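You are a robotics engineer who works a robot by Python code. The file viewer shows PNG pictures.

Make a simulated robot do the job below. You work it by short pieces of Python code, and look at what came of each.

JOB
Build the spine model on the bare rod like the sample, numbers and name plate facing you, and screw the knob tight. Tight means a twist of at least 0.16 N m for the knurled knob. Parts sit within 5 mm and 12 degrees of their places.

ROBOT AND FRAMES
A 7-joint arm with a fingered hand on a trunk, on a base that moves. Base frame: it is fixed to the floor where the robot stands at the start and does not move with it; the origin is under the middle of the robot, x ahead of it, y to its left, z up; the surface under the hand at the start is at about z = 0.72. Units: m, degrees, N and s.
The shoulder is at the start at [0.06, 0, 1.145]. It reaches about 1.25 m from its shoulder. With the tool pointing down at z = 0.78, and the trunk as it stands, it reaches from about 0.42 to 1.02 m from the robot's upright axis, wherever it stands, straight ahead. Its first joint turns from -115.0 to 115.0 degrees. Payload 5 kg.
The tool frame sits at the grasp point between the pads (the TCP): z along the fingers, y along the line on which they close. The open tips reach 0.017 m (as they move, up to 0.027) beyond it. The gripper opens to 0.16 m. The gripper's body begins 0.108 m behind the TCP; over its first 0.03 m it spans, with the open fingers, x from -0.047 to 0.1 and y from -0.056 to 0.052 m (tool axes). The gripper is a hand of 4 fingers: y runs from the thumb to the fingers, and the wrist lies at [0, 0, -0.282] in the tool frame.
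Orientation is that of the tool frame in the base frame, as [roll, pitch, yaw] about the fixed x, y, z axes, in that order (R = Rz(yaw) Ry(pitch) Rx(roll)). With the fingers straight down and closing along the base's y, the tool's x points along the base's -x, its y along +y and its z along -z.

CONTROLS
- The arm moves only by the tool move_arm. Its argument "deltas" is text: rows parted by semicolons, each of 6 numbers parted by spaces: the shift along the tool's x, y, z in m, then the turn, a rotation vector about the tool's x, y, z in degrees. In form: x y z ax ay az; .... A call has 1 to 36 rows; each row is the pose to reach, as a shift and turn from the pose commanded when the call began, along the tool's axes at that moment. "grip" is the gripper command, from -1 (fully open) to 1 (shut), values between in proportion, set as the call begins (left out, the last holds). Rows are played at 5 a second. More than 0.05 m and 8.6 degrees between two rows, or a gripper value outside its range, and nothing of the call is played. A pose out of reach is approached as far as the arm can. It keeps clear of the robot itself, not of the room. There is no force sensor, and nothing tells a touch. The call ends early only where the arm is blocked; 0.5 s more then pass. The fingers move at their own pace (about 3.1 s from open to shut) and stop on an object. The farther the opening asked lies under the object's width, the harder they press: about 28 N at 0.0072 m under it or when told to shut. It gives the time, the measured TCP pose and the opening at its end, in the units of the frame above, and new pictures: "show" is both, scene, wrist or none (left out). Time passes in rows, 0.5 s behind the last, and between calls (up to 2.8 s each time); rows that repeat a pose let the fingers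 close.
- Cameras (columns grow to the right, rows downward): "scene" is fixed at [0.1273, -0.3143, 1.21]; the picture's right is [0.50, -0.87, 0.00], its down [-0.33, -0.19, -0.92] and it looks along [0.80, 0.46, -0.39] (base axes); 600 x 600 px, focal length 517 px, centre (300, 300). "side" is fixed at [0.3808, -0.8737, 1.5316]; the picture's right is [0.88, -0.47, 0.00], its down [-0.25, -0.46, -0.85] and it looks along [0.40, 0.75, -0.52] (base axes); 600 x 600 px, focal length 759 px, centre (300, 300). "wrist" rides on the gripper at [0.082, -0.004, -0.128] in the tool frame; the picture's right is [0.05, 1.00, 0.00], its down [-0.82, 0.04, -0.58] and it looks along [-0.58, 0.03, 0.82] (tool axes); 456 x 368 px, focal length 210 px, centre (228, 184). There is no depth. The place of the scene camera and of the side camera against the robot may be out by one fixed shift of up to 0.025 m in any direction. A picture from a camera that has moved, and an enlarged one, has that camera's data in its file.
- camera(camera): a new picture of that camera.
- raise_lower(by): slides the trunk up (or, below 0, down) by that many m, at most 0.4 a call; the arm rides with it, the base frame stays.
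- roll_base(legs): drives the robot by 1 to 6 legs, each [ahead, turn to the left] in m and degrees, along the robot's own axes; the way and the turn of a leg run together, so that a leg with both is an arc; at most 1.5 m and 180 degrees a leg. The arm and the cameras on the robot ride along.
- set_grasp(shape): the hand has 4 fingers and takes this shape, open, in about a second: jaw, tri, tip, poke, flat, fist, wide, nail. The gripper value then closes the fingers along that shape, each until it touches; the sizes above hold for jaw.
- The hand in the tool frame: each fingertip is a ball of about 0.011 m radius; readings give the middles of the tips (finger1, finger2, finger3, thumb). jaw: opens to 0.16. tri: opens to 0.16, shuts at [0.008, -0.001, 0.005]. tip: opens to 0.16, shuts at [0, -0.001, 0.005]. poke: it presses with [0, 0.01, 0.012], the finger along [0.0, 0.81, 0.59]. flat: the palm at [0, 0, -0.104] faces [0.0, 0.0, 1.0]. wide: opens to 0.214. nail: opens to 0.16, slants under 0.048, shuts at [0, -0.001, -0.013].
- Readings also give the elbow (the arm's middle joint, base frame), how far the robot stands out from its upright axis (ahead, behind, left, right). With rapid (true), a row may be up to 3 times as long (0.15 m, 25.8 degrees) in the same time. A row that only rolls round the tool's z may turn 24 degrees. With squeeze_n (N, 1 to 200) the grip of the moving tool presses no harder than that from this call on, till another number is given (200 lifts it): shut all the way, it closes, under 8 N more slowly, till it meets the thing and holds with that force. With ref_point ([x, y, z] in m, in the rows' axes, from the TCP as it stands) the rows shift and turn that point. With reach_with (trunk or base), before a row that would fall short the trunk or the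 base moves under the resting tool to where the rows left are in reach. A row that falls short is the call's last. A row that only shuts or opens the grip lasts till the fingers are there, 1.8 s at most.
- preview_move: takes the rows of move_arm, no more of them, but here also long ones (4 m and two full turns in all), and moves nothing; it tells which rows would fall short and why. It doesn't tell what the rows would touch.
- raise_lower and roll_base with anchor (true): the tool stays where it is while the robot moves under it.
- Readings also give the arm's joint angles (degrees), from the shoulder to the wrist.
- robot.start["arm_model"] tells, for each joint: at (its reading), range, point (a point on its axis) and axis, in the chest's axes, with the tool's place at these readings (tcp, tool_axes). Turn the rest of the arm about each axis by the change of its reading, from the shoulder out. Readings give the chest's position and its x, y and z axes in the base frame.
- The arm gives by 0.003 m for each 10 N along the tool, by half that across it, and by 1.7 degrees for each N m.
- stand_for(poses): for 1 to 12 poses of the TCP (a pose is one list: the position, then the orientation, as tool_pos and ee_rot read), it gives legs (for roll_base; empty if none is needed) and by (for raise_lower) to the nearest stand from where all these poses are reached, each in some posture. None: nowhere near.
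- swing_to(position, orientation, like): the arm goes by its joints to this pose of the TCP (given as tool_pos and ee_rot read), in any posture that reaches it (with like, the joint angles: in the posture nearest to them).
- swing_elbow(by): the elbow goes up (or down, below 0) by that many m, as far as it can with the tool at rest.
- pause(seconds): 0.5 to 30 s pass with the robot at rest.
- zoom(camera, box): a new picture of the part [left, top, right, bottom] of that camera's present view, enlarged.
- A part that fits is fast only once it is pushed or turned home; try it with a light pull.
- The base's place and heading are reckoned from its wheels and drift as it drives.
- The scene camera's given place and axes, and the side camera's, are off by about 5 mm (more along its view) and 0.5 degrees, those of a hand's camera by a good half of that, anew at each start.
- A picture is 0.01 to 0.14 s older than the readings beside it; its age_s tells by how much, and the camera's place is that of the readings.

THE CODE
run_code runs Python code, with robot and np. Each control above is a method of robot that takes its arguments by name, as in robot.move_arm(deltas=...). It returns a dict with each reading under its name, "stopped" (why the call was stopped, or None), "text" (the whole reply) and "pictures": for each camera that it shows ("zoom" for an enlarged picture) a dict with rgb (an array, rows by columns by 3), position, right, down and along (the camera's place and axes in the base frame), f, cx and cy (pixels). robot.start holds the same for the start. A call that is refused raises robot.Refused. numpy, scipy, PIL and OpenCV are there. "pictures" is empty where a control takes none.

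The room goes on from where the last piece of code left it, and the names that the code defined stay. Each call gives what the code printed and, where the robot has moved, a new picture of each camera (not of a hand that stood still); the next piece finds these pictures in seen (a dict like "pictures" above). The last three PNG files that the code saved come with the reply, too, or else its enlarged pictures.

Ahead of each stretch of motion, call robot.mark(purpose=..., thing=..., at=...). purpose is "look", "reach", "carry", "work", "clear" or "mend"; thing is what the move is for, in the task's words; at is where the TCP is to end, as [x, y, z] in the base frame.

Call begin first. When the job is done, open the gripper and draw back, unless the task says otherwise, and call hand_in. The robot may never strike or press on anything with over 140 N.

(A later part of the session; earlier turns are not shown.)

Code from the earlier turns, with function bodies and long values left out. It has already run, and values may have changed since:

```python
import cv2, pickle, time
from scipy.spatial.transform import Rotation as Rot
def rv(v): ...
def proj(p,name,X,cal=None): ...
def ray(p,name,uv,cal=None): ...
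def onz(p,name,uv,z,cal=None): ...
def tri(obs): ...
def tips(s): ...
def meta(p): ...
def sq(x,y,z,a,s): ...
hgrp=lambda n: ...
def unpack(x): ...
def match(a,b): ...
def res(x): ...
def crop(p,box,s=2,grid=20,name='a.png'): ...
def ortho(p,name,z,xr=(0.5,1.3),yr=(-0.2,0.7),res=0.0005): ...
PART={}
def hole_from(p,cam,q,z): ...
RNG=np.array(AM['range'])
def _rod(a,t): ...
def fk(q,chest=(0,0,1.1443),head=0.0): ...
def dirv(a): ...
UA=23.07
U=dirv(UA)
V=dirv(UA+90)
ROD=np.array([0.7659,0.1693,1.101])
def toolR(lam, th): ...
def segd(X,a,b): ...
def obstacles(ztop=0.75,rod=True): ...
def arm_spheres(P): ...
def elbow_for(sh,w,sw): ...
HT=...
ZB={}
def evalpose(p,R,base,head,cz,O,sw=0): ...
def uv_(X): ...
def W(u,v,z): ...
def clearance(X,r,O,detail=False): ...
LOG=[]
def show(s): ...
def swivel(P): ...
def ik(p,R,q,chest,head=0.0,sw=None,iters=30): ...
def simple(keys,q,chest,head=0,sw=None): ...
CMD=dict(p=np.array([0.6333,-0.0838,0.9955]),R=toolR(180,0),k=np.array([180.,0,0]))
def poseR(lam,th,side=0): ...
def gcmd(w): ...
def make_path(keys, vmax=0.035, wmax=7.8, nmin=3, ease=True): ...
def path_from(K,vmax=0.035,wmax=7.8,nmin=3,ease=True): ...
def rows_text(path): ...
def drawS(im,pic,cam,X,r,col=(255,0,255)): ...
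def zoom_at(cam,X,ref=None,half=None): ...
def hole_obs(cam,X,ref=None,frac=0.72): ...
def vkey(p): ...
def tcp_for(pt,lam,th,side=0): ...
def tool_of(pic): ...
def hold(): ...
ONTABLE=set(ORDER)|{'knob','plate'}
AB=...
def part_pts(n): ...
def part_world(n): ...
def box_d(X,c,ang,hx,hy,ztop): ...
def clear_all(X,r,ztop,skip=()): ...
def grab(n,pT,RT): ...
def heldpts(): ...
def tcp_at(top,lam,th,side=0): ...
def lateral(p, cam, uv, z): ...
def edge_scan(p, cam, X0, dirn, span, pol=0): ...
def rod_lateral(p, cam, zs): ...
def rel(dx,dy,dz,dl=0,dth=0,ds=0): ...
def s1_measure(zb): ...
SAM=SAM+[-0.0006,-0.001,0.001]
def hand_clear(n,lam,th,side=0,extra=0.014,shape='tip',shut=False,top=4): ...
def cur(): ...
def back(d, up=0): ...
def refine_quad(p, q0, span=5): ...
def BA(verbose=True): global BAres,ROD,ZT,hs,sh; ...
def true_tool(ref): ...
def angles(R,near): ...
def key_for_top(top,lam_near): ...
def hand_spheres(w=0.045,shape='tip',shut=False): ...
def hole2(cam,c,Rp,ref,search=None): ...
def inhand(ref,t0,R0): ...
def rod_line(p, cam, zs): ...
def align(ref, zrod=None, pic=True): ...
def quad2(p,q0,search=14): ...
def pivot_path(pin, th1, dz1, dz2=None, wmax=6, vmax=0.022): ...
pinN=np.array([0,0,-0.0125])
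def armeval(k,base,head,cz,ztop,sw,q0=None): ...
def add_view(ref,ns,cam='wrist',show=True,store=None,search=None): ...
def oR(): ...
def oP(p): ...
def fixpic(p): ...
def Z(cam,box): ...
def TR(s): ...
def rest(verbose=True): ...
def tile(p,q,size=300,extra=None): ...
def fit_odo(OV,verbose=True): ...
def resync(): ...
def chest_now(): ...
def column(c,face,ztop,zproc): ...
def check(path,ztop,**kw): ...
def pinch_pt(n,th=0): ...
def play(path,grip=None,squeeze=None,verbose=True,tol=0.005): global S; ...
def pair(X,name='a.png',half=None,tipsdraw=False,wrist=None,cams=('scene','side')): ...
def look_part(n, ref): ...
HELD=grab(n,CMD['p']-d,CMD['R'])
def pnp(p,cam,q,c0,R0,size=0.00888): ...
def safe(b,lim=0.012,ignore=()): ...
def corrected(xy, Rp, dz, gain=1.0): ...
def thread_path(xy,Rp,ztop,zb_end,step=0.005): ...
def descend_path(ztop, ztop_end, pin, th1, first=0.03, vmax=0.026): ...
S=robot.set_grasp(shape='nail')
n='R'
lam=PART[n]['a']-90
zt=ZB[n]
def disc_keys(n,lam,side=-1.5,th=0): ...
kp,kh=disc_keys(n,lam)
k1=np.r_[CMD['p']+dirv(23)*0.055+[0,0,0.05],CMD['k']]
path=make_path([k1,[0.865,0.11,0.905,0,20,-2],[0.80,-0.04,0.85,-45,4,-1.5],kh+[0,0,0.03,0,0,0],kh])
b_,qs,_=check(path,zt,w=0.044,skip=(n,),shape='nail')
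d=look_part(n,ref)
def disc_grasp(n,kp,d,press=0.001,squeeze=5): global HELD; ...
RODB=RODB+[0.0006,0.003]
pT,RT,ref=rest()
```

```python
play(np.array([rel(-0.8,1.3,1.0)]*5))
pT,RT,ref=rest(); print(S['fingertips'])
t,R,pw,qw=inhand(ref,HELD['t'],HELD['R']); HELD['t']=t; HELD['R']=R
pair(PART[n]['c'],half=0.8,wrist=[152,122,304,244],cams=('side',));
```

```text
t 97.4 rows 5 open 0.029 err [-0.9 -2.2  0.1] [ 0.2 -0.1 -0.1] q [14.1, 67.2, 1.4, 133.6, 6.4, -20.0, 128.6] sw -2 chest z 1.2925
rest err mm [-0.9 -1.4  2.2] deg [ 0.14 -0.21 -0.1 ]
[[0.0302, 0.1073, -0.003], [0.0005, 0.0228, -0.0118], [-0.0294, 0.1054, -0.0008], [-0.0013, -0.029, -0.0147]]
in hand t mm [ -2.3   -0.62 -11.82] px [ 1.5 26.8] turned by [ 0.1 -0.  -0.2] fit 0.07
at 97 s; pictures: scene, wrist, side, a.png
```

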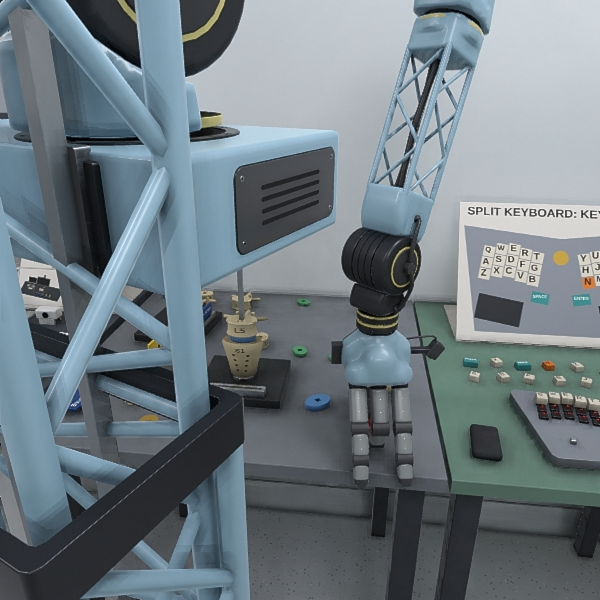

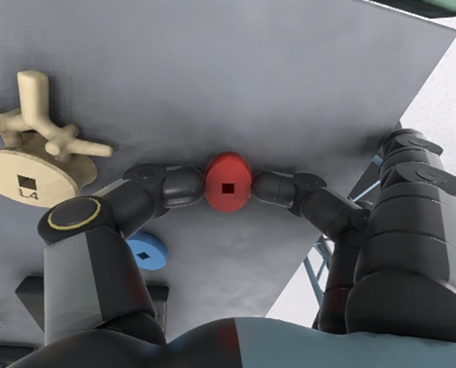

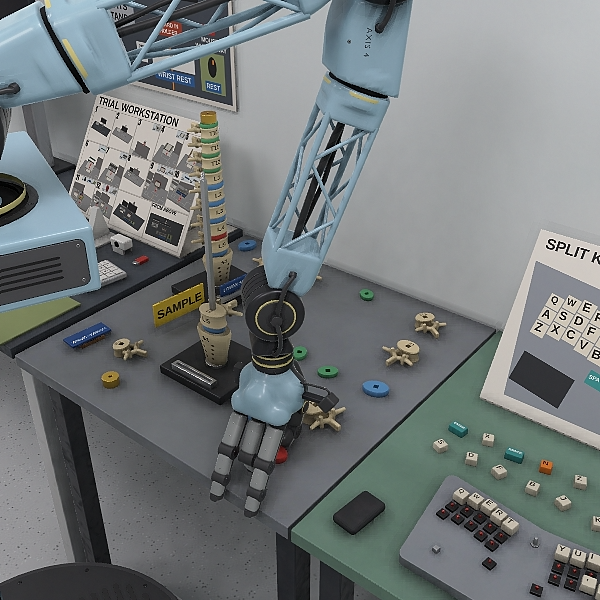

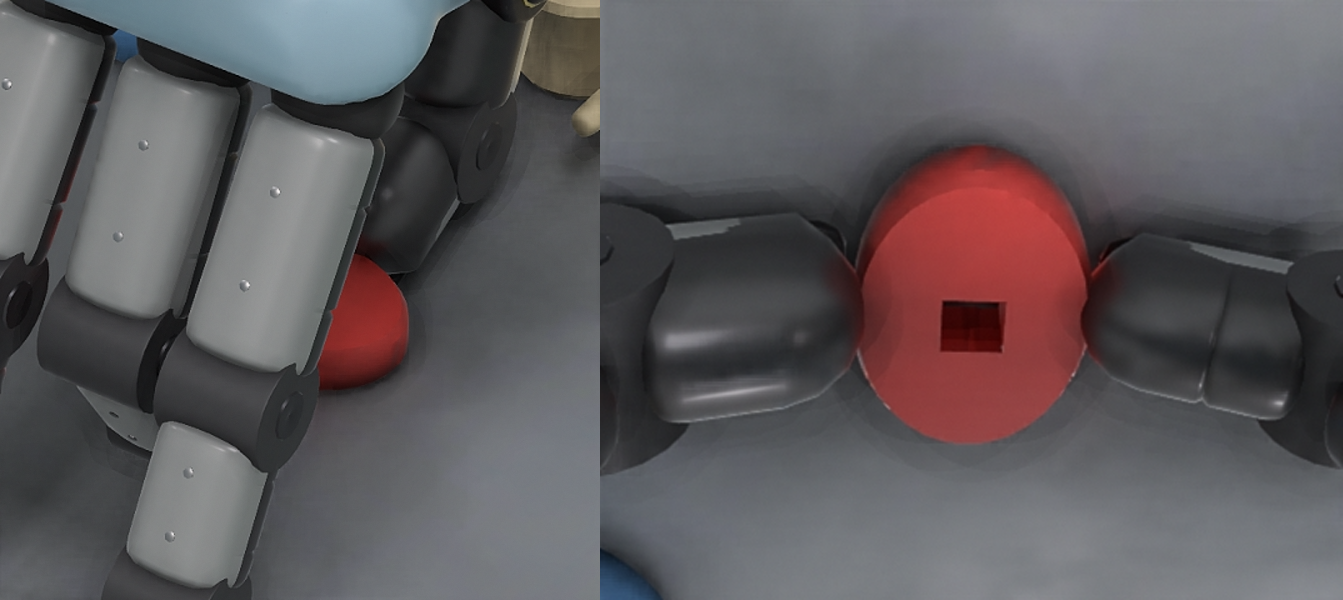

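```python
robot.mark(purpose='carry',thing='red disc',at=[0.765,0.169,0.855])
play(np.array([rel(0,0,3),rel(0,0,10),rel(0,1,19),rel(1,4,30,2),rel(2,8,40,4)]))
pT,RT,ref=rest(); t,R,pw,qw=inhand(ref,HELD['t'],HELD['R']); HELD['t']=t; HELD['R']=R
def hover_key(lam_near,gap=0.006): return key_for_top(ROD+np.r_[RODB,HT[HELD['n']]+gap],lam_near)
kh=hover_key(113); print(kh)
path=make_path([[0.775,-0.04,0.88,-25,0,-1],[0.80,0.0,1.08,35,0,0],np.r_[kh[:3]+[0.012,-0.06,0.045],kh[3]-25,kh[4:]],np.r_[kh[:3]+[0,-0.004,0.018],kh[3]-2,kh[4:]],kh],vmax=0.03,wmax=7.5)
b_,qs,_=check(path,zt,w=0.03,held=heldpts(),shape='nail',shut=True)
pair(pT+RT@t,half=0.8,wrist=[152,122,304,244],cams=('side',));
```

```text
t 98.9 rows 5 open 0.0287 err [-0.5 -2.8 -2. ] [ 0.1 -0.3  0.2] q [12.4, 62.0, 1.0, 136.7, 6.2, -18.0, 126.2] sw -1 chest z 1.2925
rest err mm [ 0.3 -2.  -0.4] deg [ 0.06 -0.2   0.14]
in hand t mm [ -2.26  -0.63 -11.36] px [ 1.3 24.1] turned by [-1.1 -0.2 -0. ] fit 0.08
[  0.7641   0.1712   1.1073 113.1056  -0.0292  -0.0648]
rows 26 tight: [('part:rod', 0, 25), ('hand:rod', 15, 25), ('hand:L4', 34, 0), ('hand:table', 36, 0), ('part:table', 43, 0), ('hand:B2', 51, 0), ('part:L4', 55, 0)]
  q end [ 17.  15.  46. 141. -21.  30.  24.] sw -11 limit margin [ 84.  24.  99.   3. 143.  80.  46.] min|j6| 0.0 max step [4. 4. 5. 2. 4. 4. 7.]
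at 99 s; pictures: scene, wrist, side, a.png
```

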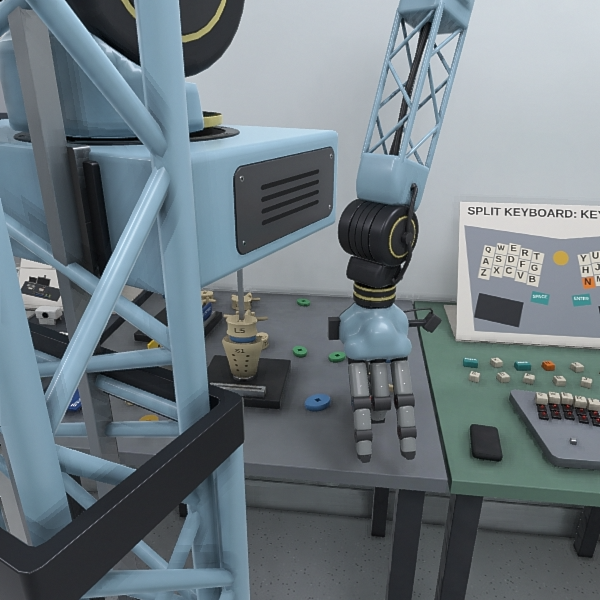

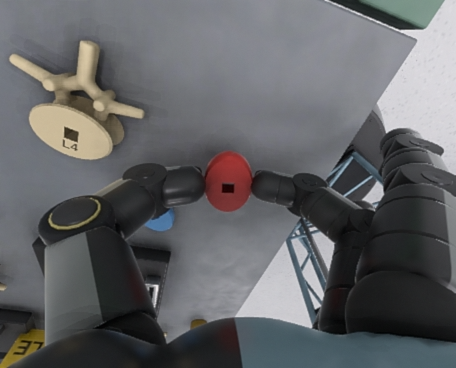

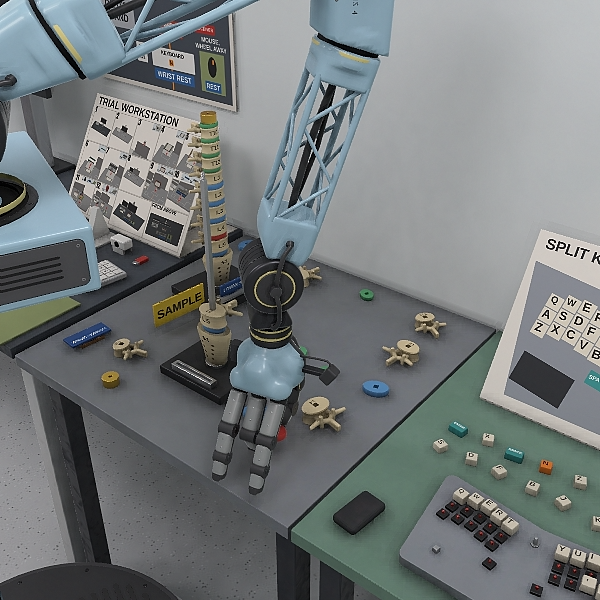

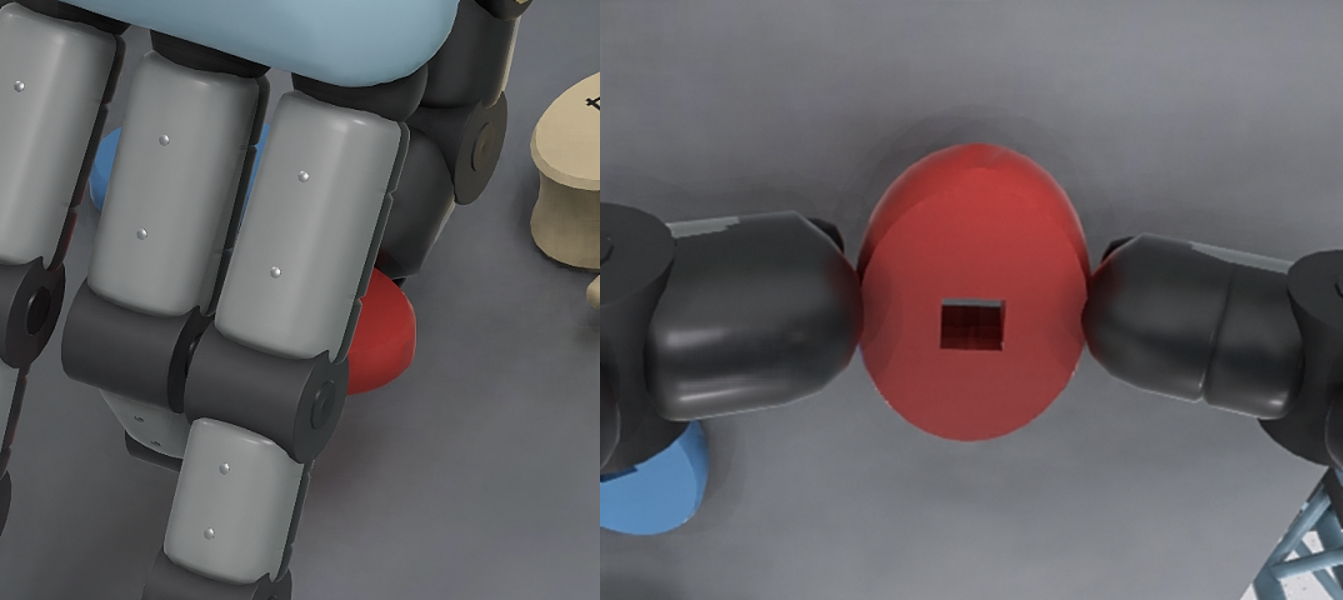

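```python
path=make_path([[0.80,-0.035,0.88,-25,0,-1],[0.84,0.02,1.08,35,0,0],np.r_[kh[:3]+[0.03,-0.055,0.045],kh[3]-25,kh[4:]],np.r_[kh[:3]+[0.002,-0.004,0.018],kh[3]-2,kh[4:]],kh],vmax=0.03,wmax=7.5)
b_,qs,_=check(path,zt,w=0.03,held=heldpts(),shape='nail',shut=True)
if safe(b_,ignore=('part:rod',)):
    play(path); pT,RT,ref=rest(); xy,ztop,yaw,Rp=align(ref)
    pair(ROD+[0,0,0.01],half=0.8,wrist=[152,112,304,234],cams=('side',));
```

```text
rows 26 tight: [('part:rod', 0, 25), ('hand:rod', 15, 25), ('hand:L4', 33, 0), ('hand:table', 35, 0), ('part:table', 43, 0), ('hand:B2', 51, 0), ('part:L4', 54, 0)]
  q end [ 16.  14.  45. 141. -21.  30.  24.] sw -11 limit margin [ 87.  26. 100.   6. 143.  79.  46.] min|j6| 1.0 max step [3. 4. 4. 1. 4. 4. 7.]
t 104.6 rows 26 open 0.0276 err [-1.1 -1.6 -1.7] [-0.2  0.2 -0.3] q [16.4, 14.9, 45.7, 141.6, -21.9, 29.9, 24.8] sw -11 chest z 1.2928
rest err mm [-1.3 -0.5 -0.5] deg [-0.31  0.24 -0.13]
in hand t mm [-2.87 -0.76 -9.63] px [-0.2 19.4] turned by [-1.3 -0.6  0.1] fit 0.11
side 1.38 wrist -1.78 rod 1.05 (6.91) -> offset mm [-2.19 -1.96] top z 1.1166 | by readings [-1.42 -1.16] 1.1164 | yaw -0.2 up [-1.2  0.4]
at 105 s; pictures: scene, wrist, side, t.png, a.png
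```

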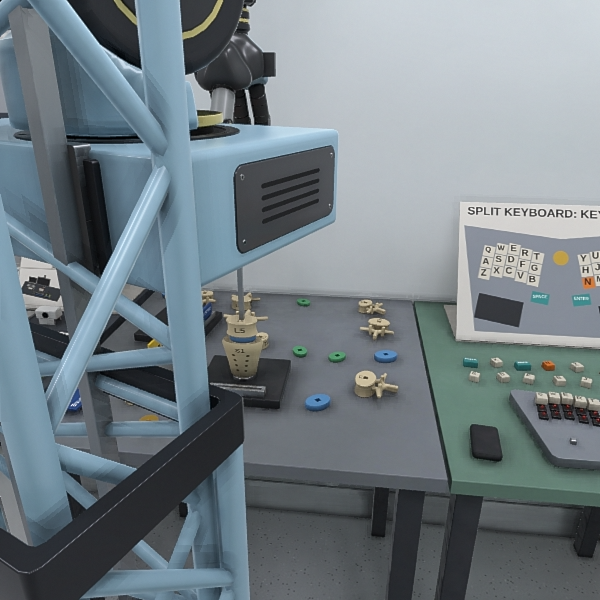

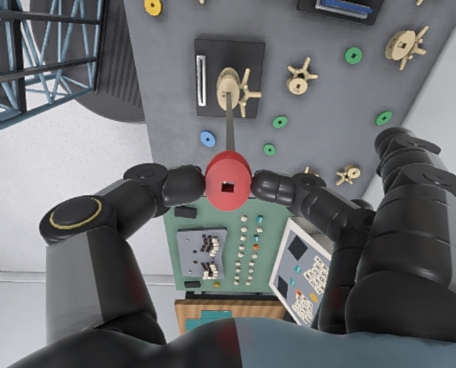

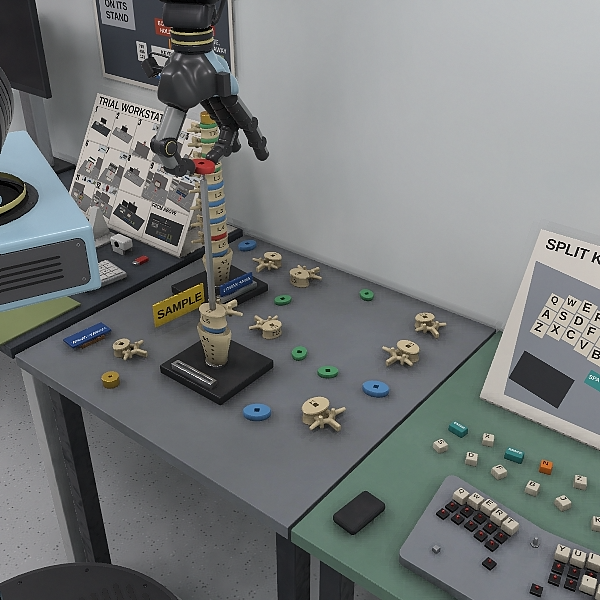

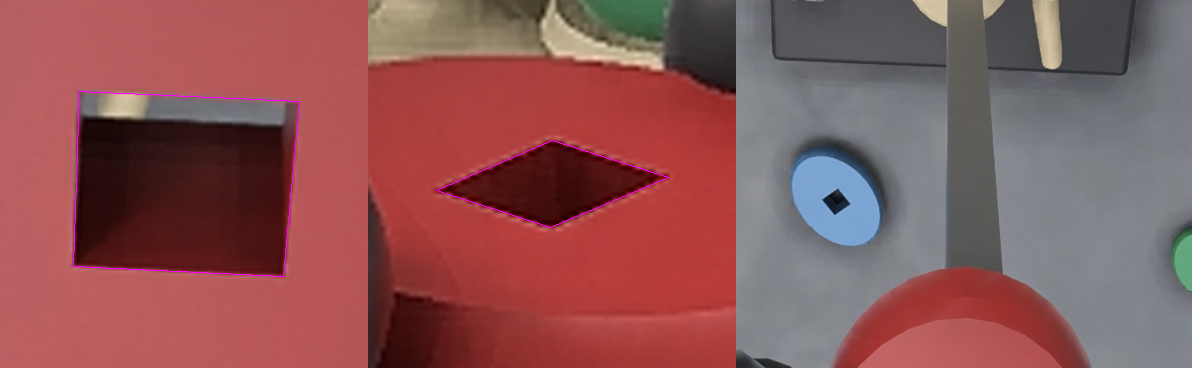

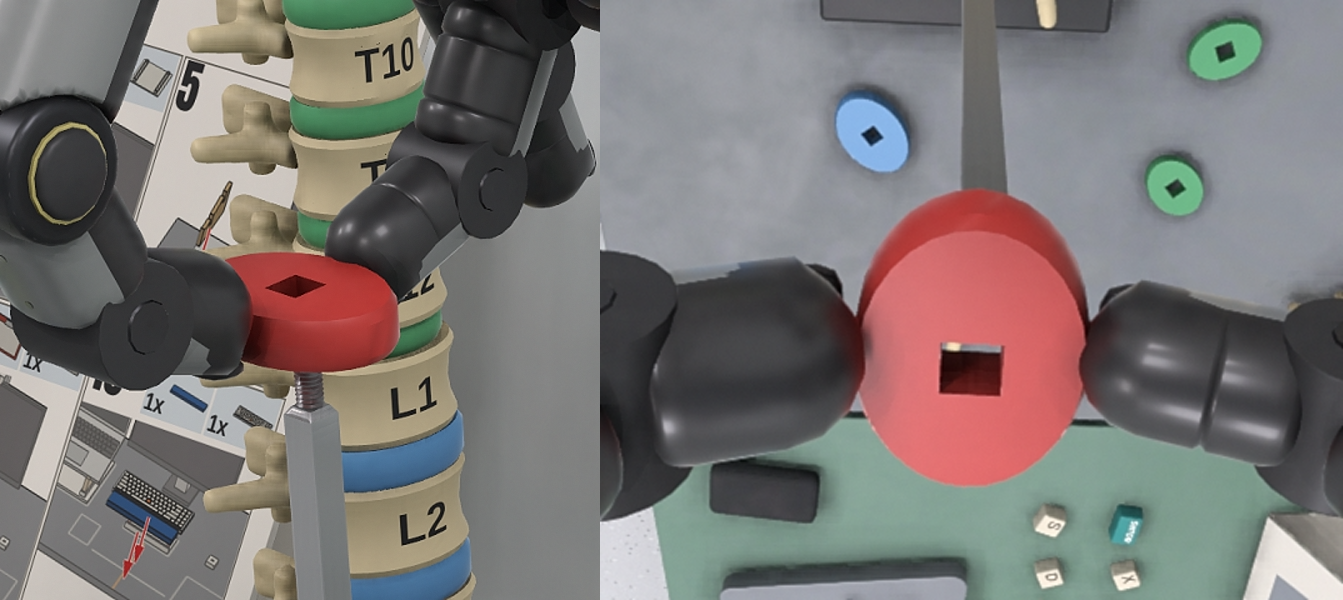

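```python
play(thread_path(xy,Rp,ztop,1.0965))
pT,RT,ref=rest(); xy,ztop,yaw,Rp=align(ref)
```

```text
t 105.8 rows 4 open 0.0276 err [ 0.4 -1.1 -1.1] [ 0.  -0.1  0. ] q [16.0, 16.8, 45.0, 141.0, -22.6, 29.5, 24.5] sw -12 chest z 1.2928
rest err mm [-1.3 -0.8 -1. ] deg [-0.01 -0.11  0.06]
in hand t mm [-2.68 -0.81 -9.87] px [-0.5 19.3] turned by [-0.9 -0.1 -0. ] fit 0.44
side -0.56 wrist 0.85 rod 0.22 (7.04) -> offset mm [0.64 0.11] top z 1.1090 | by readings [0.62 0.68] 1.1071 | yaw 0.3 up [ 0.3 -0.6]
at 106 s; pictures: scene, wrist, side, t.png
```

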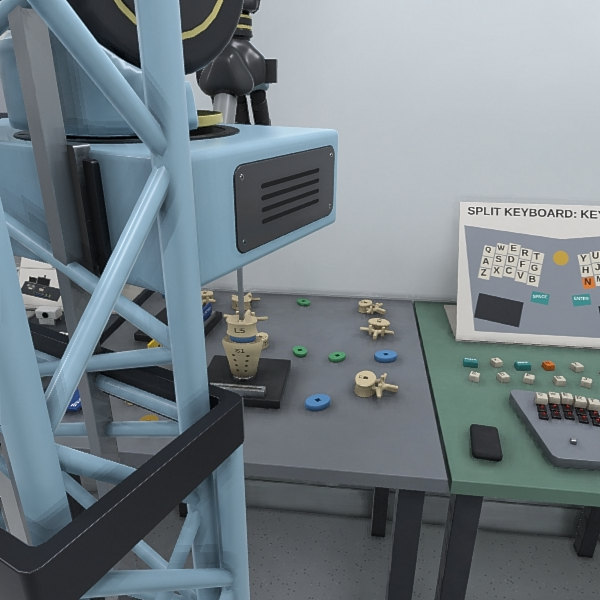

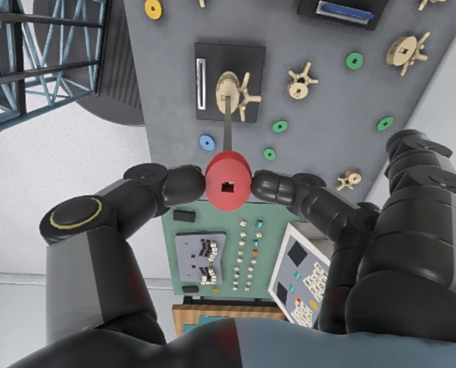

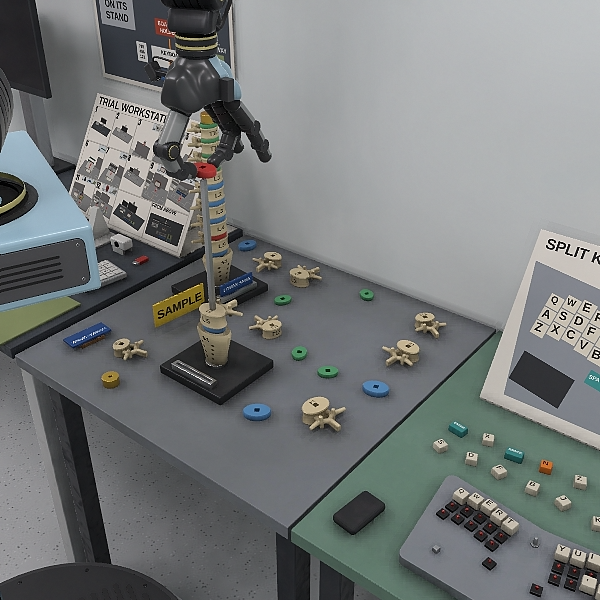

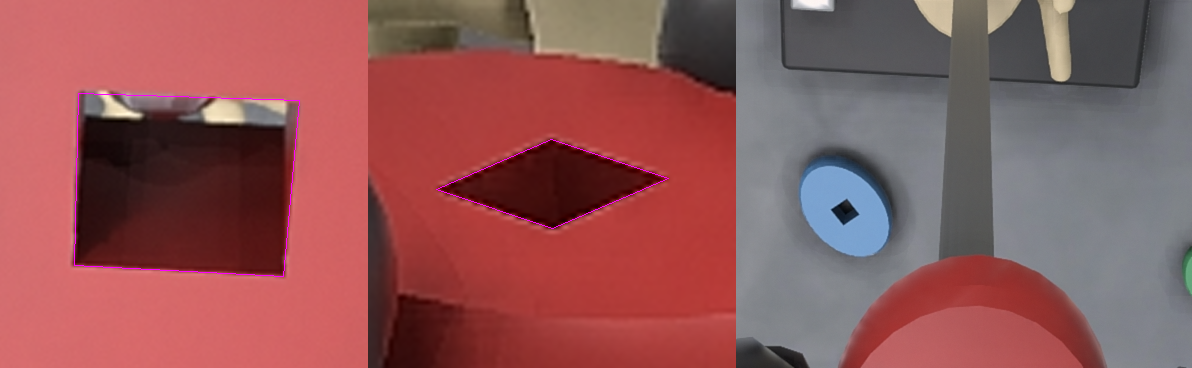

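```python
def descend_path(ztop,ztop_end,pin,th1,xy=np.zeros(2),first=0.030,vmax=0.026):
    rows=[rel(-xy[0]*1000,-xy[1]*1000,-x*1000) for x in (0.002,0.006,0.010,0.014,0.021,0.030) if x<=first+1e-9 and x<ztop-ztop_end]
    save=dict(CMD); d0=cur()[2]-rows[-1][2]; k=rows[-1]; CMD.update(p=k[:3].copy(),k=k[3:].copy(),R=poseR(*k[3:]))
    rem=ztop-ztop_end-d0; th1=k[4] if th1 is None else th1
    dz1=min(rem,0.045 if abs(th1-k[4])>8 else 0.03)
    rows+=list(pivot_path(pin,th1,dz1,rem,vmax=vmax)); CMD.update(save)
    return np.array(rows)
RODB=(CMD['p']+CMD['R']@HELD['t']-ROD)[:2]-xy; print('bias',RODB*1000)
path=descend_path(ztop,ZB[n]+HT[n]+0.004,pinN,34,xy)
b_,qs,_=check(path,0.80,w=0.03,shape='nail',shut=True)
if safe(b_,0.006):
    play(path); pair(np.r_[ROD[:2],0.86],half=0.8,name='a.png')
    robot.mark(purpose='clear',thing='red disc',at=list(CMD['p']+dirv(113)*0.05+[0,0,0.04]))
    S=robot.set_grasp(shape='tip'); LOG.append(S); pair(np.r_[ROD[:2],0.86],half=0.8,name='b.png')
```

```text
bias [1.2738 1.7745]
rows 22 tight: [('hand:rod', 7, 1), ('hand:stack', 53, 21), ('hand:T12', 90, 21), ('arm:rod', 92, 21), ('hand:stand', 96, 21), ('hand:sample', 104, 21), ('hand:table', 110, 21)]
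  q end [-37.  54.  10. 132. -79.  40. 101.] sw -9 limit margin [ 75.  35. 102.   5.  85.  67.  71.] min|j6| 26.0 max step [ 8.  3.  5.  1.  7.  5. 10.]
t 110.7 rows 22 open 0.0244 err [-0.5 -0.3  0.9] [ 0.  -0.3  0.2] q [-34.8, 54.4, 11.9, 131.9, -80.0, 42.0, 102.0] sw -11 chest z 1.2925
at 112 s; pictures: scene, wrist, side, a.png, b.png
```

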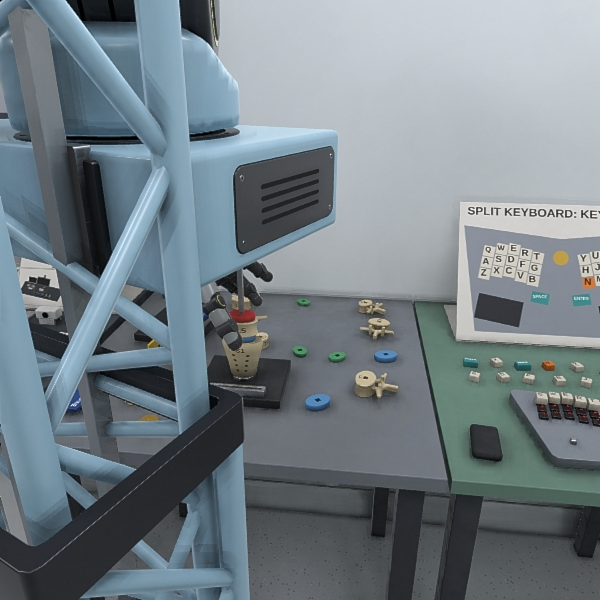

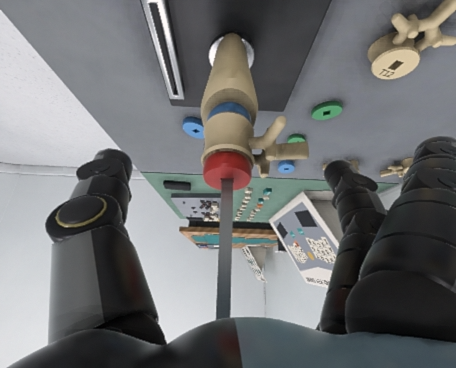

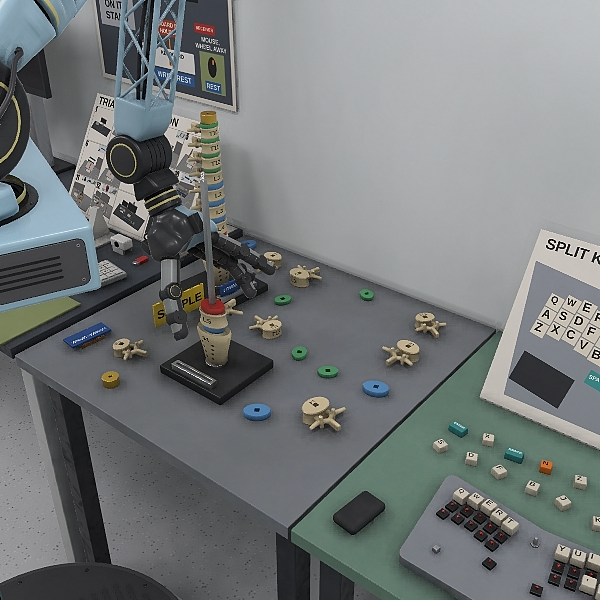

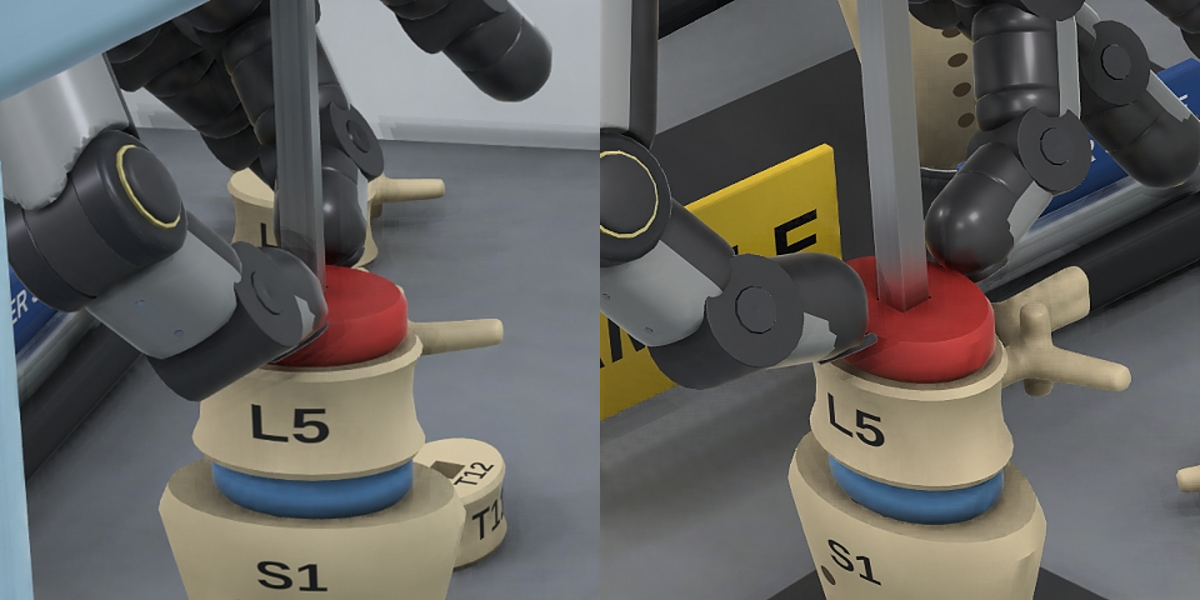

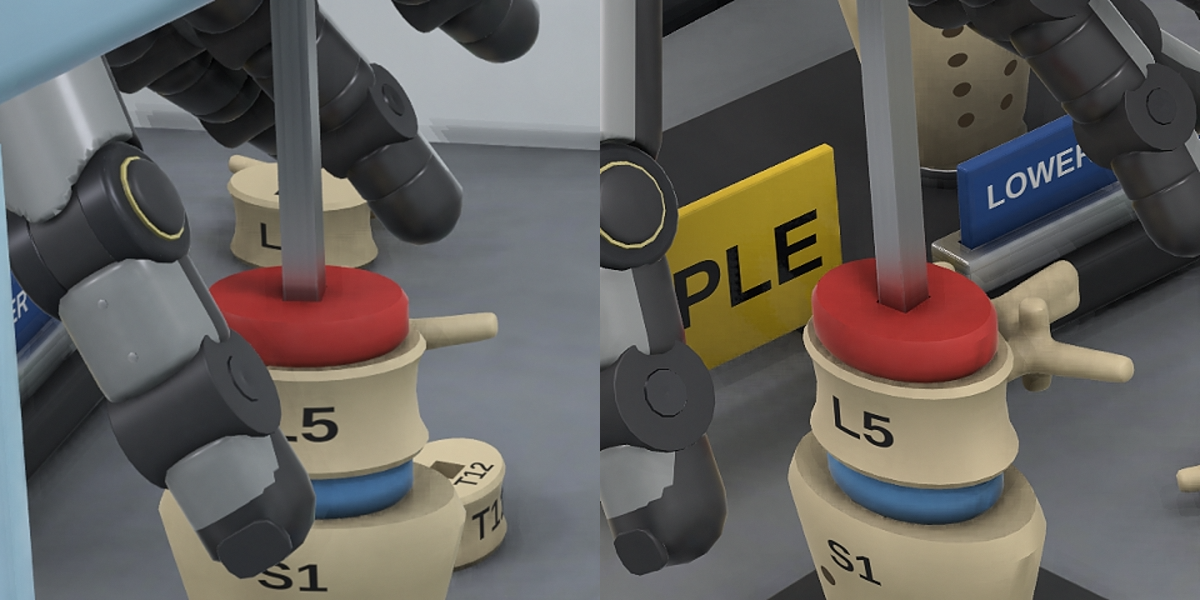

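```python
from scipy.optimize import minimize
def static_pts(skip=()):
    L=[part_world(m) for m in ONTABLE if m not in skip and m in PART]
    return np.vstack(L) if L else np.zeros((1,3))
from scipy.spatial import cKDTree
def fast_clear(X,r,O,tree):
    u=X@U; v=X@V; z=X[:,2]; D=[1.209-u-r]
    for nm,a,b,rr in O: D.append(segd(X,a,b)-r-rr)
    a=np.array([0.985,0.745]); d=np.array([0.183,0.25]); Y=np.stack([u,z],1); t=np.clip((Y-a)@d/(d@d),0,1); dd=np.linalg.norm(Y-a-t[:,None]*d,axis=1)
    D+=[np.hypot(dd,np.clip(0.2-v,0,None))-r,np.hypot(dd,np.clip(v+0.55,0,None))-r,np.hypot(np.clip(z-0.75,0,None),np.clip(0.186-v,0,None))-r,z-0.72-r]
    D+=[box_d(X,ROD,UA,0.07,0.075,0.751)-r,box_d(X,SAM,286.4,0.07,0.075,0.74)-r,box_d(X,SAM+0.054*dirv(286.4),286.4,0.008,0.05,0.775)-r,tree.query(X)[0]-r-0.002]
    return np.min(D,0)
def rotmats(A): return Rot.from_euler('ZYX',np.c_[A[:,0],A[:,1],180+A[:,2]],degrees=True).as_matrix()
def plan(pre,vias,post,ztop,w0,w1,shape='tip',held=None,skip=(),shut=False,margin=0.03,vmax=0.036,wmax=7.8,start=None,maxfev=700):
    # optimise the via poses between fixed leading (pre) and closing (post) poses
    pad=lambda k: np.r_[k,np.zeros(6-len(k))]
    s0=cur() if start is None else start; pre=[pad(k) for k in pre]; post=[pad(k) for k in post]; vias=np.array([pad(k) for k in vias])
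    O=obstacles(ztop); tree=cKDTree(static_pts(skip)); ch,hd=chest_now(); sh_=ch+0.06*dirv(hd)
    Hs=[hand_spheres(w,shape if w<0.06 else 'tip',shut) for w in (w0,(w0+w1)/2,w1)]; nswitch=abs(w0-w1)/0.0103
    def build(x):
        Vv=vias.copy(); Vv[:,:5]+=x.reshape(-1,5)*[0.03,0.03,0.03,12,8]
        return np.array([s0]+pre+list(Vv)+post)
    def cost(x):
        K=build(x); P=path_from(K,vmax,wmax); P2=np.vstack([P,(P[1:]+P[:-1])/2]); idx=np.r_[np.arange(len(P)),np.arange(len(P)-1)+0.5]; Rs=rotmats(P2[:,3:])
        Xs=[];rs=[];ms=[]
        dend=np.minimum(np.linalg.norm(P2[:,:3]-K[0,:3],axis=1),np.linalg.norm(P2[:,:3]-K[-1,:3],axis=1)); mm=np.minimum(margin,0.004+0.35*dend)
        for j in range(len(P2)):
            f=idx[j]/max(nswitch,1e-3); H=Hs[0] if f<0.35 else (Hs[1] if f<1.1 else Hs[2])
            if held is not None: H=np.vstack([H,np.c_[held[::2],np.zeros(len(held[::2]))]])
            Xs.append(P2[j,:3]+H[:,:3]@Rs[j].T); rs.append(H[:,3]); ms.append(np.full(len(H),mm[j]))
        Wr=P2[:,:3]-0.282*Rs[:,:,2]
        for w_ in Wr:
            e=elbow_for(sh_,w_,-10)
            if e is not None: Xs.append(w_+(e-w_)*np.array([0.15,0.3,0.45])[:,None]); rs.append(np.full(3,0.06)); ms.append(np.full(3,margin))
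        c=fast_clear(np.vstack(Xs),np.concatenate(rs),O,tree); viol=np.clip(np.concatenate(ms)-c,0,None)
        dw=np.linalg.norm(Wr-sh_,axis=1); dd=np.diff(np.vstack([s0,P]),axis=0)
        L=np.sum(np.linalg.norm(dd[:,:3],axis=1))/0.036+0.5*np.sum(np.linalg.norm(dd[:,3:],axis=1))/7.8+0.5*np.sum(np.maximum(np.linalg.norm(dd[:,:3],axis=1)/0.036,np.linalg.norm(dd[:,3:],axis=1)/7.8))
        acc=np.diff(dd,axis=0)/[0.036,0.036,0.036,7.8,7.8,7.8]
        return L+2*np.sum(acc**2)+2e4*np.sum(viol**2)+400*viol.max()+1e4*np.sum(np.clip(0.365-dw,0,None)**2)+1e4*np.sum(np.clip(dw-0.93,0,None)**2)
    r=minimize(cost,np.zeros(vias.size//6*5),method='Powell',options=dict(maxfev=maxfev,xtol=0.05,ftol=0.003),bounds=[(-5,5)]*(vias.size//6*5))
    K=build(r.x); print('vias',K[1+len(pre):1+len(pre)+len(vias),:5].round(3).tolist(),'cost %.1f'%r.fun)
    return path_from(K,vmax,wmax)
def check2(path,ztop,w0,w1,shape='tip',**kw):
    # wide fingers for the first rows, narrowed after
    m=int(np.ceil(abs(w0-w1)/0.0103))+2; out={}; qs_all=[]; q=kw.pop('q',None); st=kw.pop('start',None)
    for a,b,w in ((0,m//3,w0),(m//3,2*m//3,(2*w0+w1)/3),(2*m//3,m,(w0+2*w1)/3),(m,len(path),w1)):
        seg=path[a:b]
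        if len(seg)==0: continue
        bb,qs,P=check(seg,ztop,w=w,shape=shape if w<0.06 else 'tip',q=q,start=st,verbose=False,**kw); q=qs[-1]; st=seg[-1]; qs_all.append(qs)
        for k,v in bb.items():
            if k not in out or v[0]<out[k][0]: out[k]=(v[0],v[1]+a)
    qs=np.vstack(qs_all); marg=np.minimum(qs-RNG[:,0],RNG[:,1]-qs).min(0)
    print('rows',len(path),'tight:',[(k,round(v[0]*1000),v[1]) for k,v in sorted(out.items(),key=lambda kv:kv[1][0])[:6]])
    print('  q end',q.round(0),'sw',round(swivel(P)),'margin',marg.round(0),'max step',np.abs(np.diff(qs,axis=0)).max(0).round(0))
    if marg.min()<1: out['joint']=(-1,0)
    return out,qs,P
n='L4'; zt=ZB[n]; lam=PART[n]['a']-180
for th in (0,15,31):
    kp=tcp_for(pinch_pt(n,th),lam,th,-2.5); print(th,armeval(kp,chest_now()[0][:2],0.1,1.2925,zt,0))
th=25; kp=tcp_for(pinch_pt(n,th),lam,th,-2.5); kh=kp+[0,0,0.032,0,0,0]
k1=np.r_[CMD['p']+dirv(113)*0.045+[0,0,0.04],CMD['k']]
t0_=time.time()
path=plan([k1],[[0.83,0.27,0.96,75,15],[0.92,0.12,0.92,0,10]],[kh+[0,0,0.03,4,0,0],kh],zt,0.16,0.068,skip=(n,)); print(time.time()-t0_)
b_,qs,_=check2(path,zt,0.16,0.068,skip=(n,))
```

```text
0 (0.157, np.float64(23.219739435667037), array([  3.2332,  62.4714,  -0.0063, 123.7803,   9.8528,  -3.8975, 154.549 ]))
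15 (0.2255, np.float64(27.0321412421696), array([ 11.7891,  63.5985,   0.0076, 119.9679,  68.5964,  13.5388,  86.4966]))
31 (0.2899, np.float64(33.748691951416006), array([ 19.2563,  67.4358,   0.0061, 113.2513,  54.4282,  30.6854,  93.0745]))
vias [[0.755, 0.232, 0.918, 70.952, 28.187], [0.874, 0.115, 0.878, -14.443, 24.812]] cost 41.9
11.54026746749878
rows 29 tight: [('hand:rod', 15, 0), ('hand:stack', 19, 0), ('hand:sample', 31, 9), ('hand:table', 35, 28), ('hand:B2', 51, 28), ('hand:B3', 56, 28)]
  q end [ 32.  64.  17. 118.  15.  16. 130.] sw -17 margin [ 76.  66. 125.  15.  84.  68.  42.] max step [3. 2. 3. 2. 7. 3. 3.]
at 112 s; pictures: none, as the robot has not moved
```

```python
robot.mark(purpose='reach',thing='vertebra L4',at=list(kp[:3]))
if safe(b_):
    play(path,grip=gcmd(0.068),squeeze=10)
    pT,RT,ref=rest(); d=look_part(n,ref)
    pair(PART[n]['c']+[0,0,0.01],tipsdraw=True,wrist=[152,92,304,214],cams=('side',));
```

```text
t 117.8 rows 29 open 0.068 err [-0.3 -2.8 -1.5] [ 0.4  0.3 -0.1] q [32.0, 64.1, 16.1, 118.0, 15.7, 16.5, 128.7] sw -16 chest z 1.2954
rest err mm [-1.2 -2.2  0.2] deg [ 0.3   0.08 -0.06]
look L4 shift mm [0.  2.2 0. ] yaw diff -0.3 pnp z -0.2 fit 0.11
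at 118 s; pictures: scene, wrist, side, a.png
```

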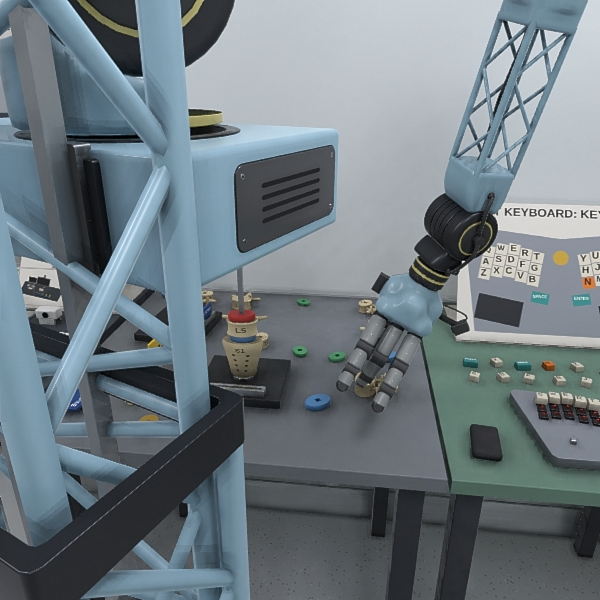

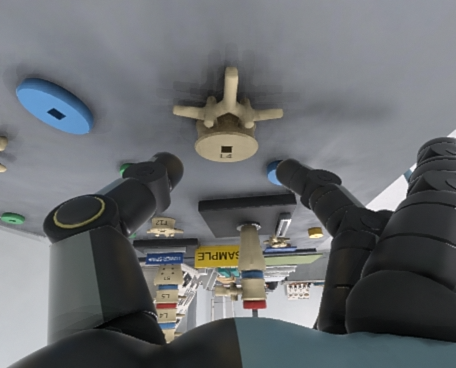

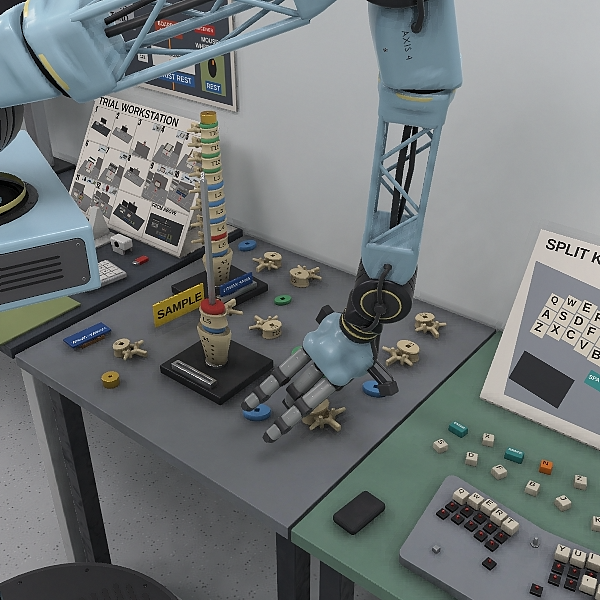

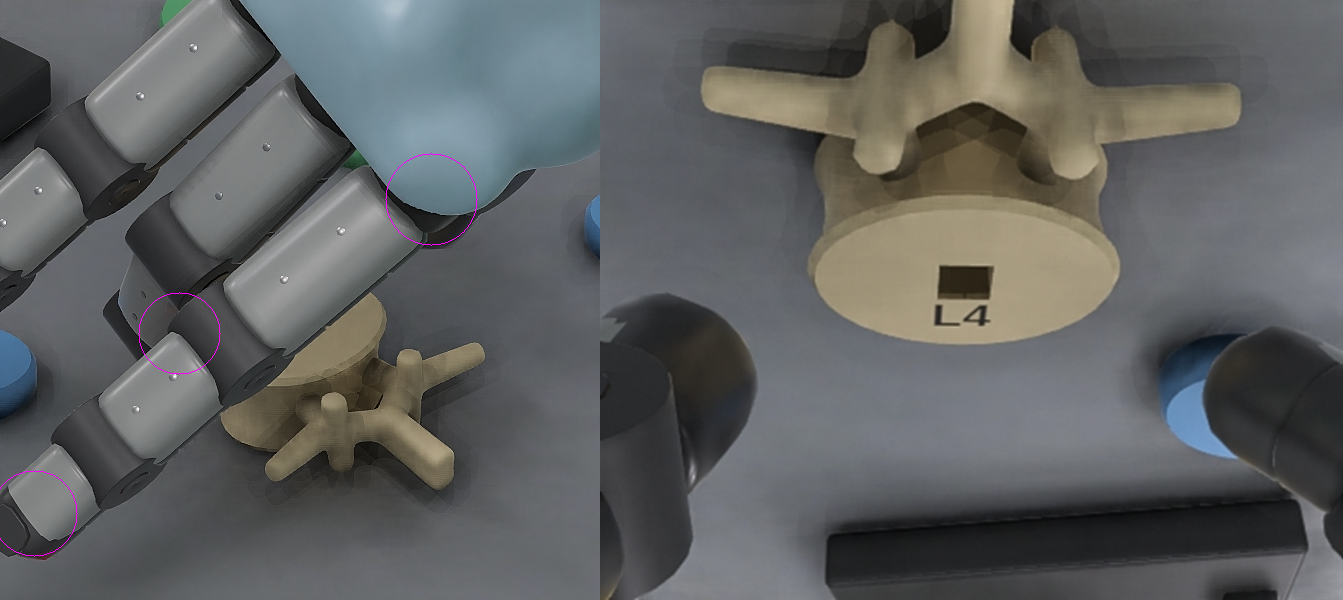

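```python
def vert_grasp(n,kp,d,squeeze=10):
    global HELD
    play(make_path([kp+np.r_[d,0,0,0]],vmax=0.014))
    play(hold(),grip=1,squeeze=squeeze)
    if S['opening']>2*AB[n][0]-0.001: play(np.array([cur()]*3))
    pT,RT,ref=rest(); print(S['fingertips'])
    HELD=grab(n,CMD['p']-d,CMD['R']); print('expected',(HELD['t']*1000).round(1))
    t,R,pw,qw=inhand(ref,HELD['t'],HELD['R']); ok=np.linalg.norm(t-HELD['t'])<0.004 and Rot.from_matrix(R@HELD['R'].T).magnitude()<np.radians(4) and abs(S['opening']-2*AB[n][0])<0.009
    if ok: HELD['t']=t; HELD['R']=R
    return ok,ref
ok,ref=vert_grasp(n,kp,d)
pair(PART[n]['c'],half=0.9,wrist=[152,112,304,234],cams=('side',),name='b.png')
CMD['p']=CMD['p']-[0.0005,0.0015,0]; RODB=np.array([0.0002,-0.0005])
def carry(n,lam_near,vias,w,shape='tip',vmax=0.036,wmax=7.8,pre=None,go=True,gap=0.007):
    global path,xy,ztop,yaw,Rp,pT,RT,ref
    kh=hover_key(lam_near,gap); c0=cur()
    pre=[c0+[0,0,0.035,0,0,0]] if pre is None else pre
    path=plan(pre,vias,[kh+[0,0,0.016,0,0,0],kh],ZB[n],w,w,shape=shape,held=heldpts(),shut=True,vmax=vmax,wmax=wmax)
    b_,qs,_=check2(path,ZB[n],w,w,shape=shape,held=heldpts(),shut=True)
    bad={k:v for k,v in b_.items() if 1<v[1]<len(path)-3 or k in ('joint','reach')}
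    if go and safe(bad,0.008):
        play(path); pT,RT,ref=rest(); xy,ztop,yaw,Rp=align(ref); return True
    return False
if ok:
    robot.mark(purpose='carry',thing='vertebra L4',at=[0.765,0.169,0.88])
    carry(n,23,[[0.85,0.03,0.98,-35,25,-2.5],[0.80,0.13,1.15,10,25,-2.5]],0.047)
```

```text
t 119.1 rows 5 open 0.0676 err [-0.6 -2.2 -1.4] [0.3 0.1 0. ] q [32.2, 68.0, 16.3, 115.8, 13.8, 14.9, 129.5] sw -18 chest z 1.2956
t 121.0 rows 1 open 0.0464 err [-0.6 -2.  -1.6] [ 0.2 -0.  -0. ] q [32.2, 68.0, 16.3, 115.8, 13.8, 14.8, 129.5] sw -18 chest z 1.2955
rest err mm [ 0.  -1.2  0.7] deg [ 0.35 -0.16  0.03]
[[0.0302, 0.111, -0.0033], [0.0002, 0.0313, 0.0068], [-0.0304, 0.1076, -0.0012], [0.0005, -0.0366, 0.0039]]
expected [-3.6 -0.2 -2.7]
in hand t mm [-3.88  0.05 -2.5 ] px [ 5.5 -8.6] turned by [ 0.1 -0.4  0.3] fit 0.21
vias [[0.835, 0.049, 1.009, -35.114, 24.889], [0.781, 0.14, 1.15, 11.266, 24.732]] cost 30.7
rows 19 tight: [('part:rod', 1, 18), ('part:table', 6, 0), ('hand:table', 10, 0), ('hand:rod', 24, 14), ('hand:B2', 40, 0), ('hand:B3', 44, 0)]
  q end [  4.  25.  36. 126. -15.  60. 108.] sw -14 margin [ 80.  40. 111.  21. 149.  53.  41.] max step [2. 4. 2. 2. 3. 4. 3.]
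t 125.2 rows 19 open 0.0461 err [ 0.9 -1.1 -1.7] [ 0.1  0.1 -0.1] q [4.5, 24.5, 35.7, 125.6, -14.6, 60.4, 108.3] sw -14 chest z 1.2936
rest err mm [-0.4  0.7 -0.5] deg [ 0.22  0.22 -0.19]
in hand t mm [-4.08  0.08 -2.09] px [ 5.6 -9.3] turned by [-0.4 -0.2  0.1] fit 0.13
side -0.13 wrist -0.19 rod 0.28 (7.84) -> offset mm [0.42 0.76] top z 1.1360 | by readings [-0.47 -0.03] 1.1339 | yaw -0.2 up [0.2 0.2]
at 125 s; pictures: scene, wrist, side, b.png, t.png
```

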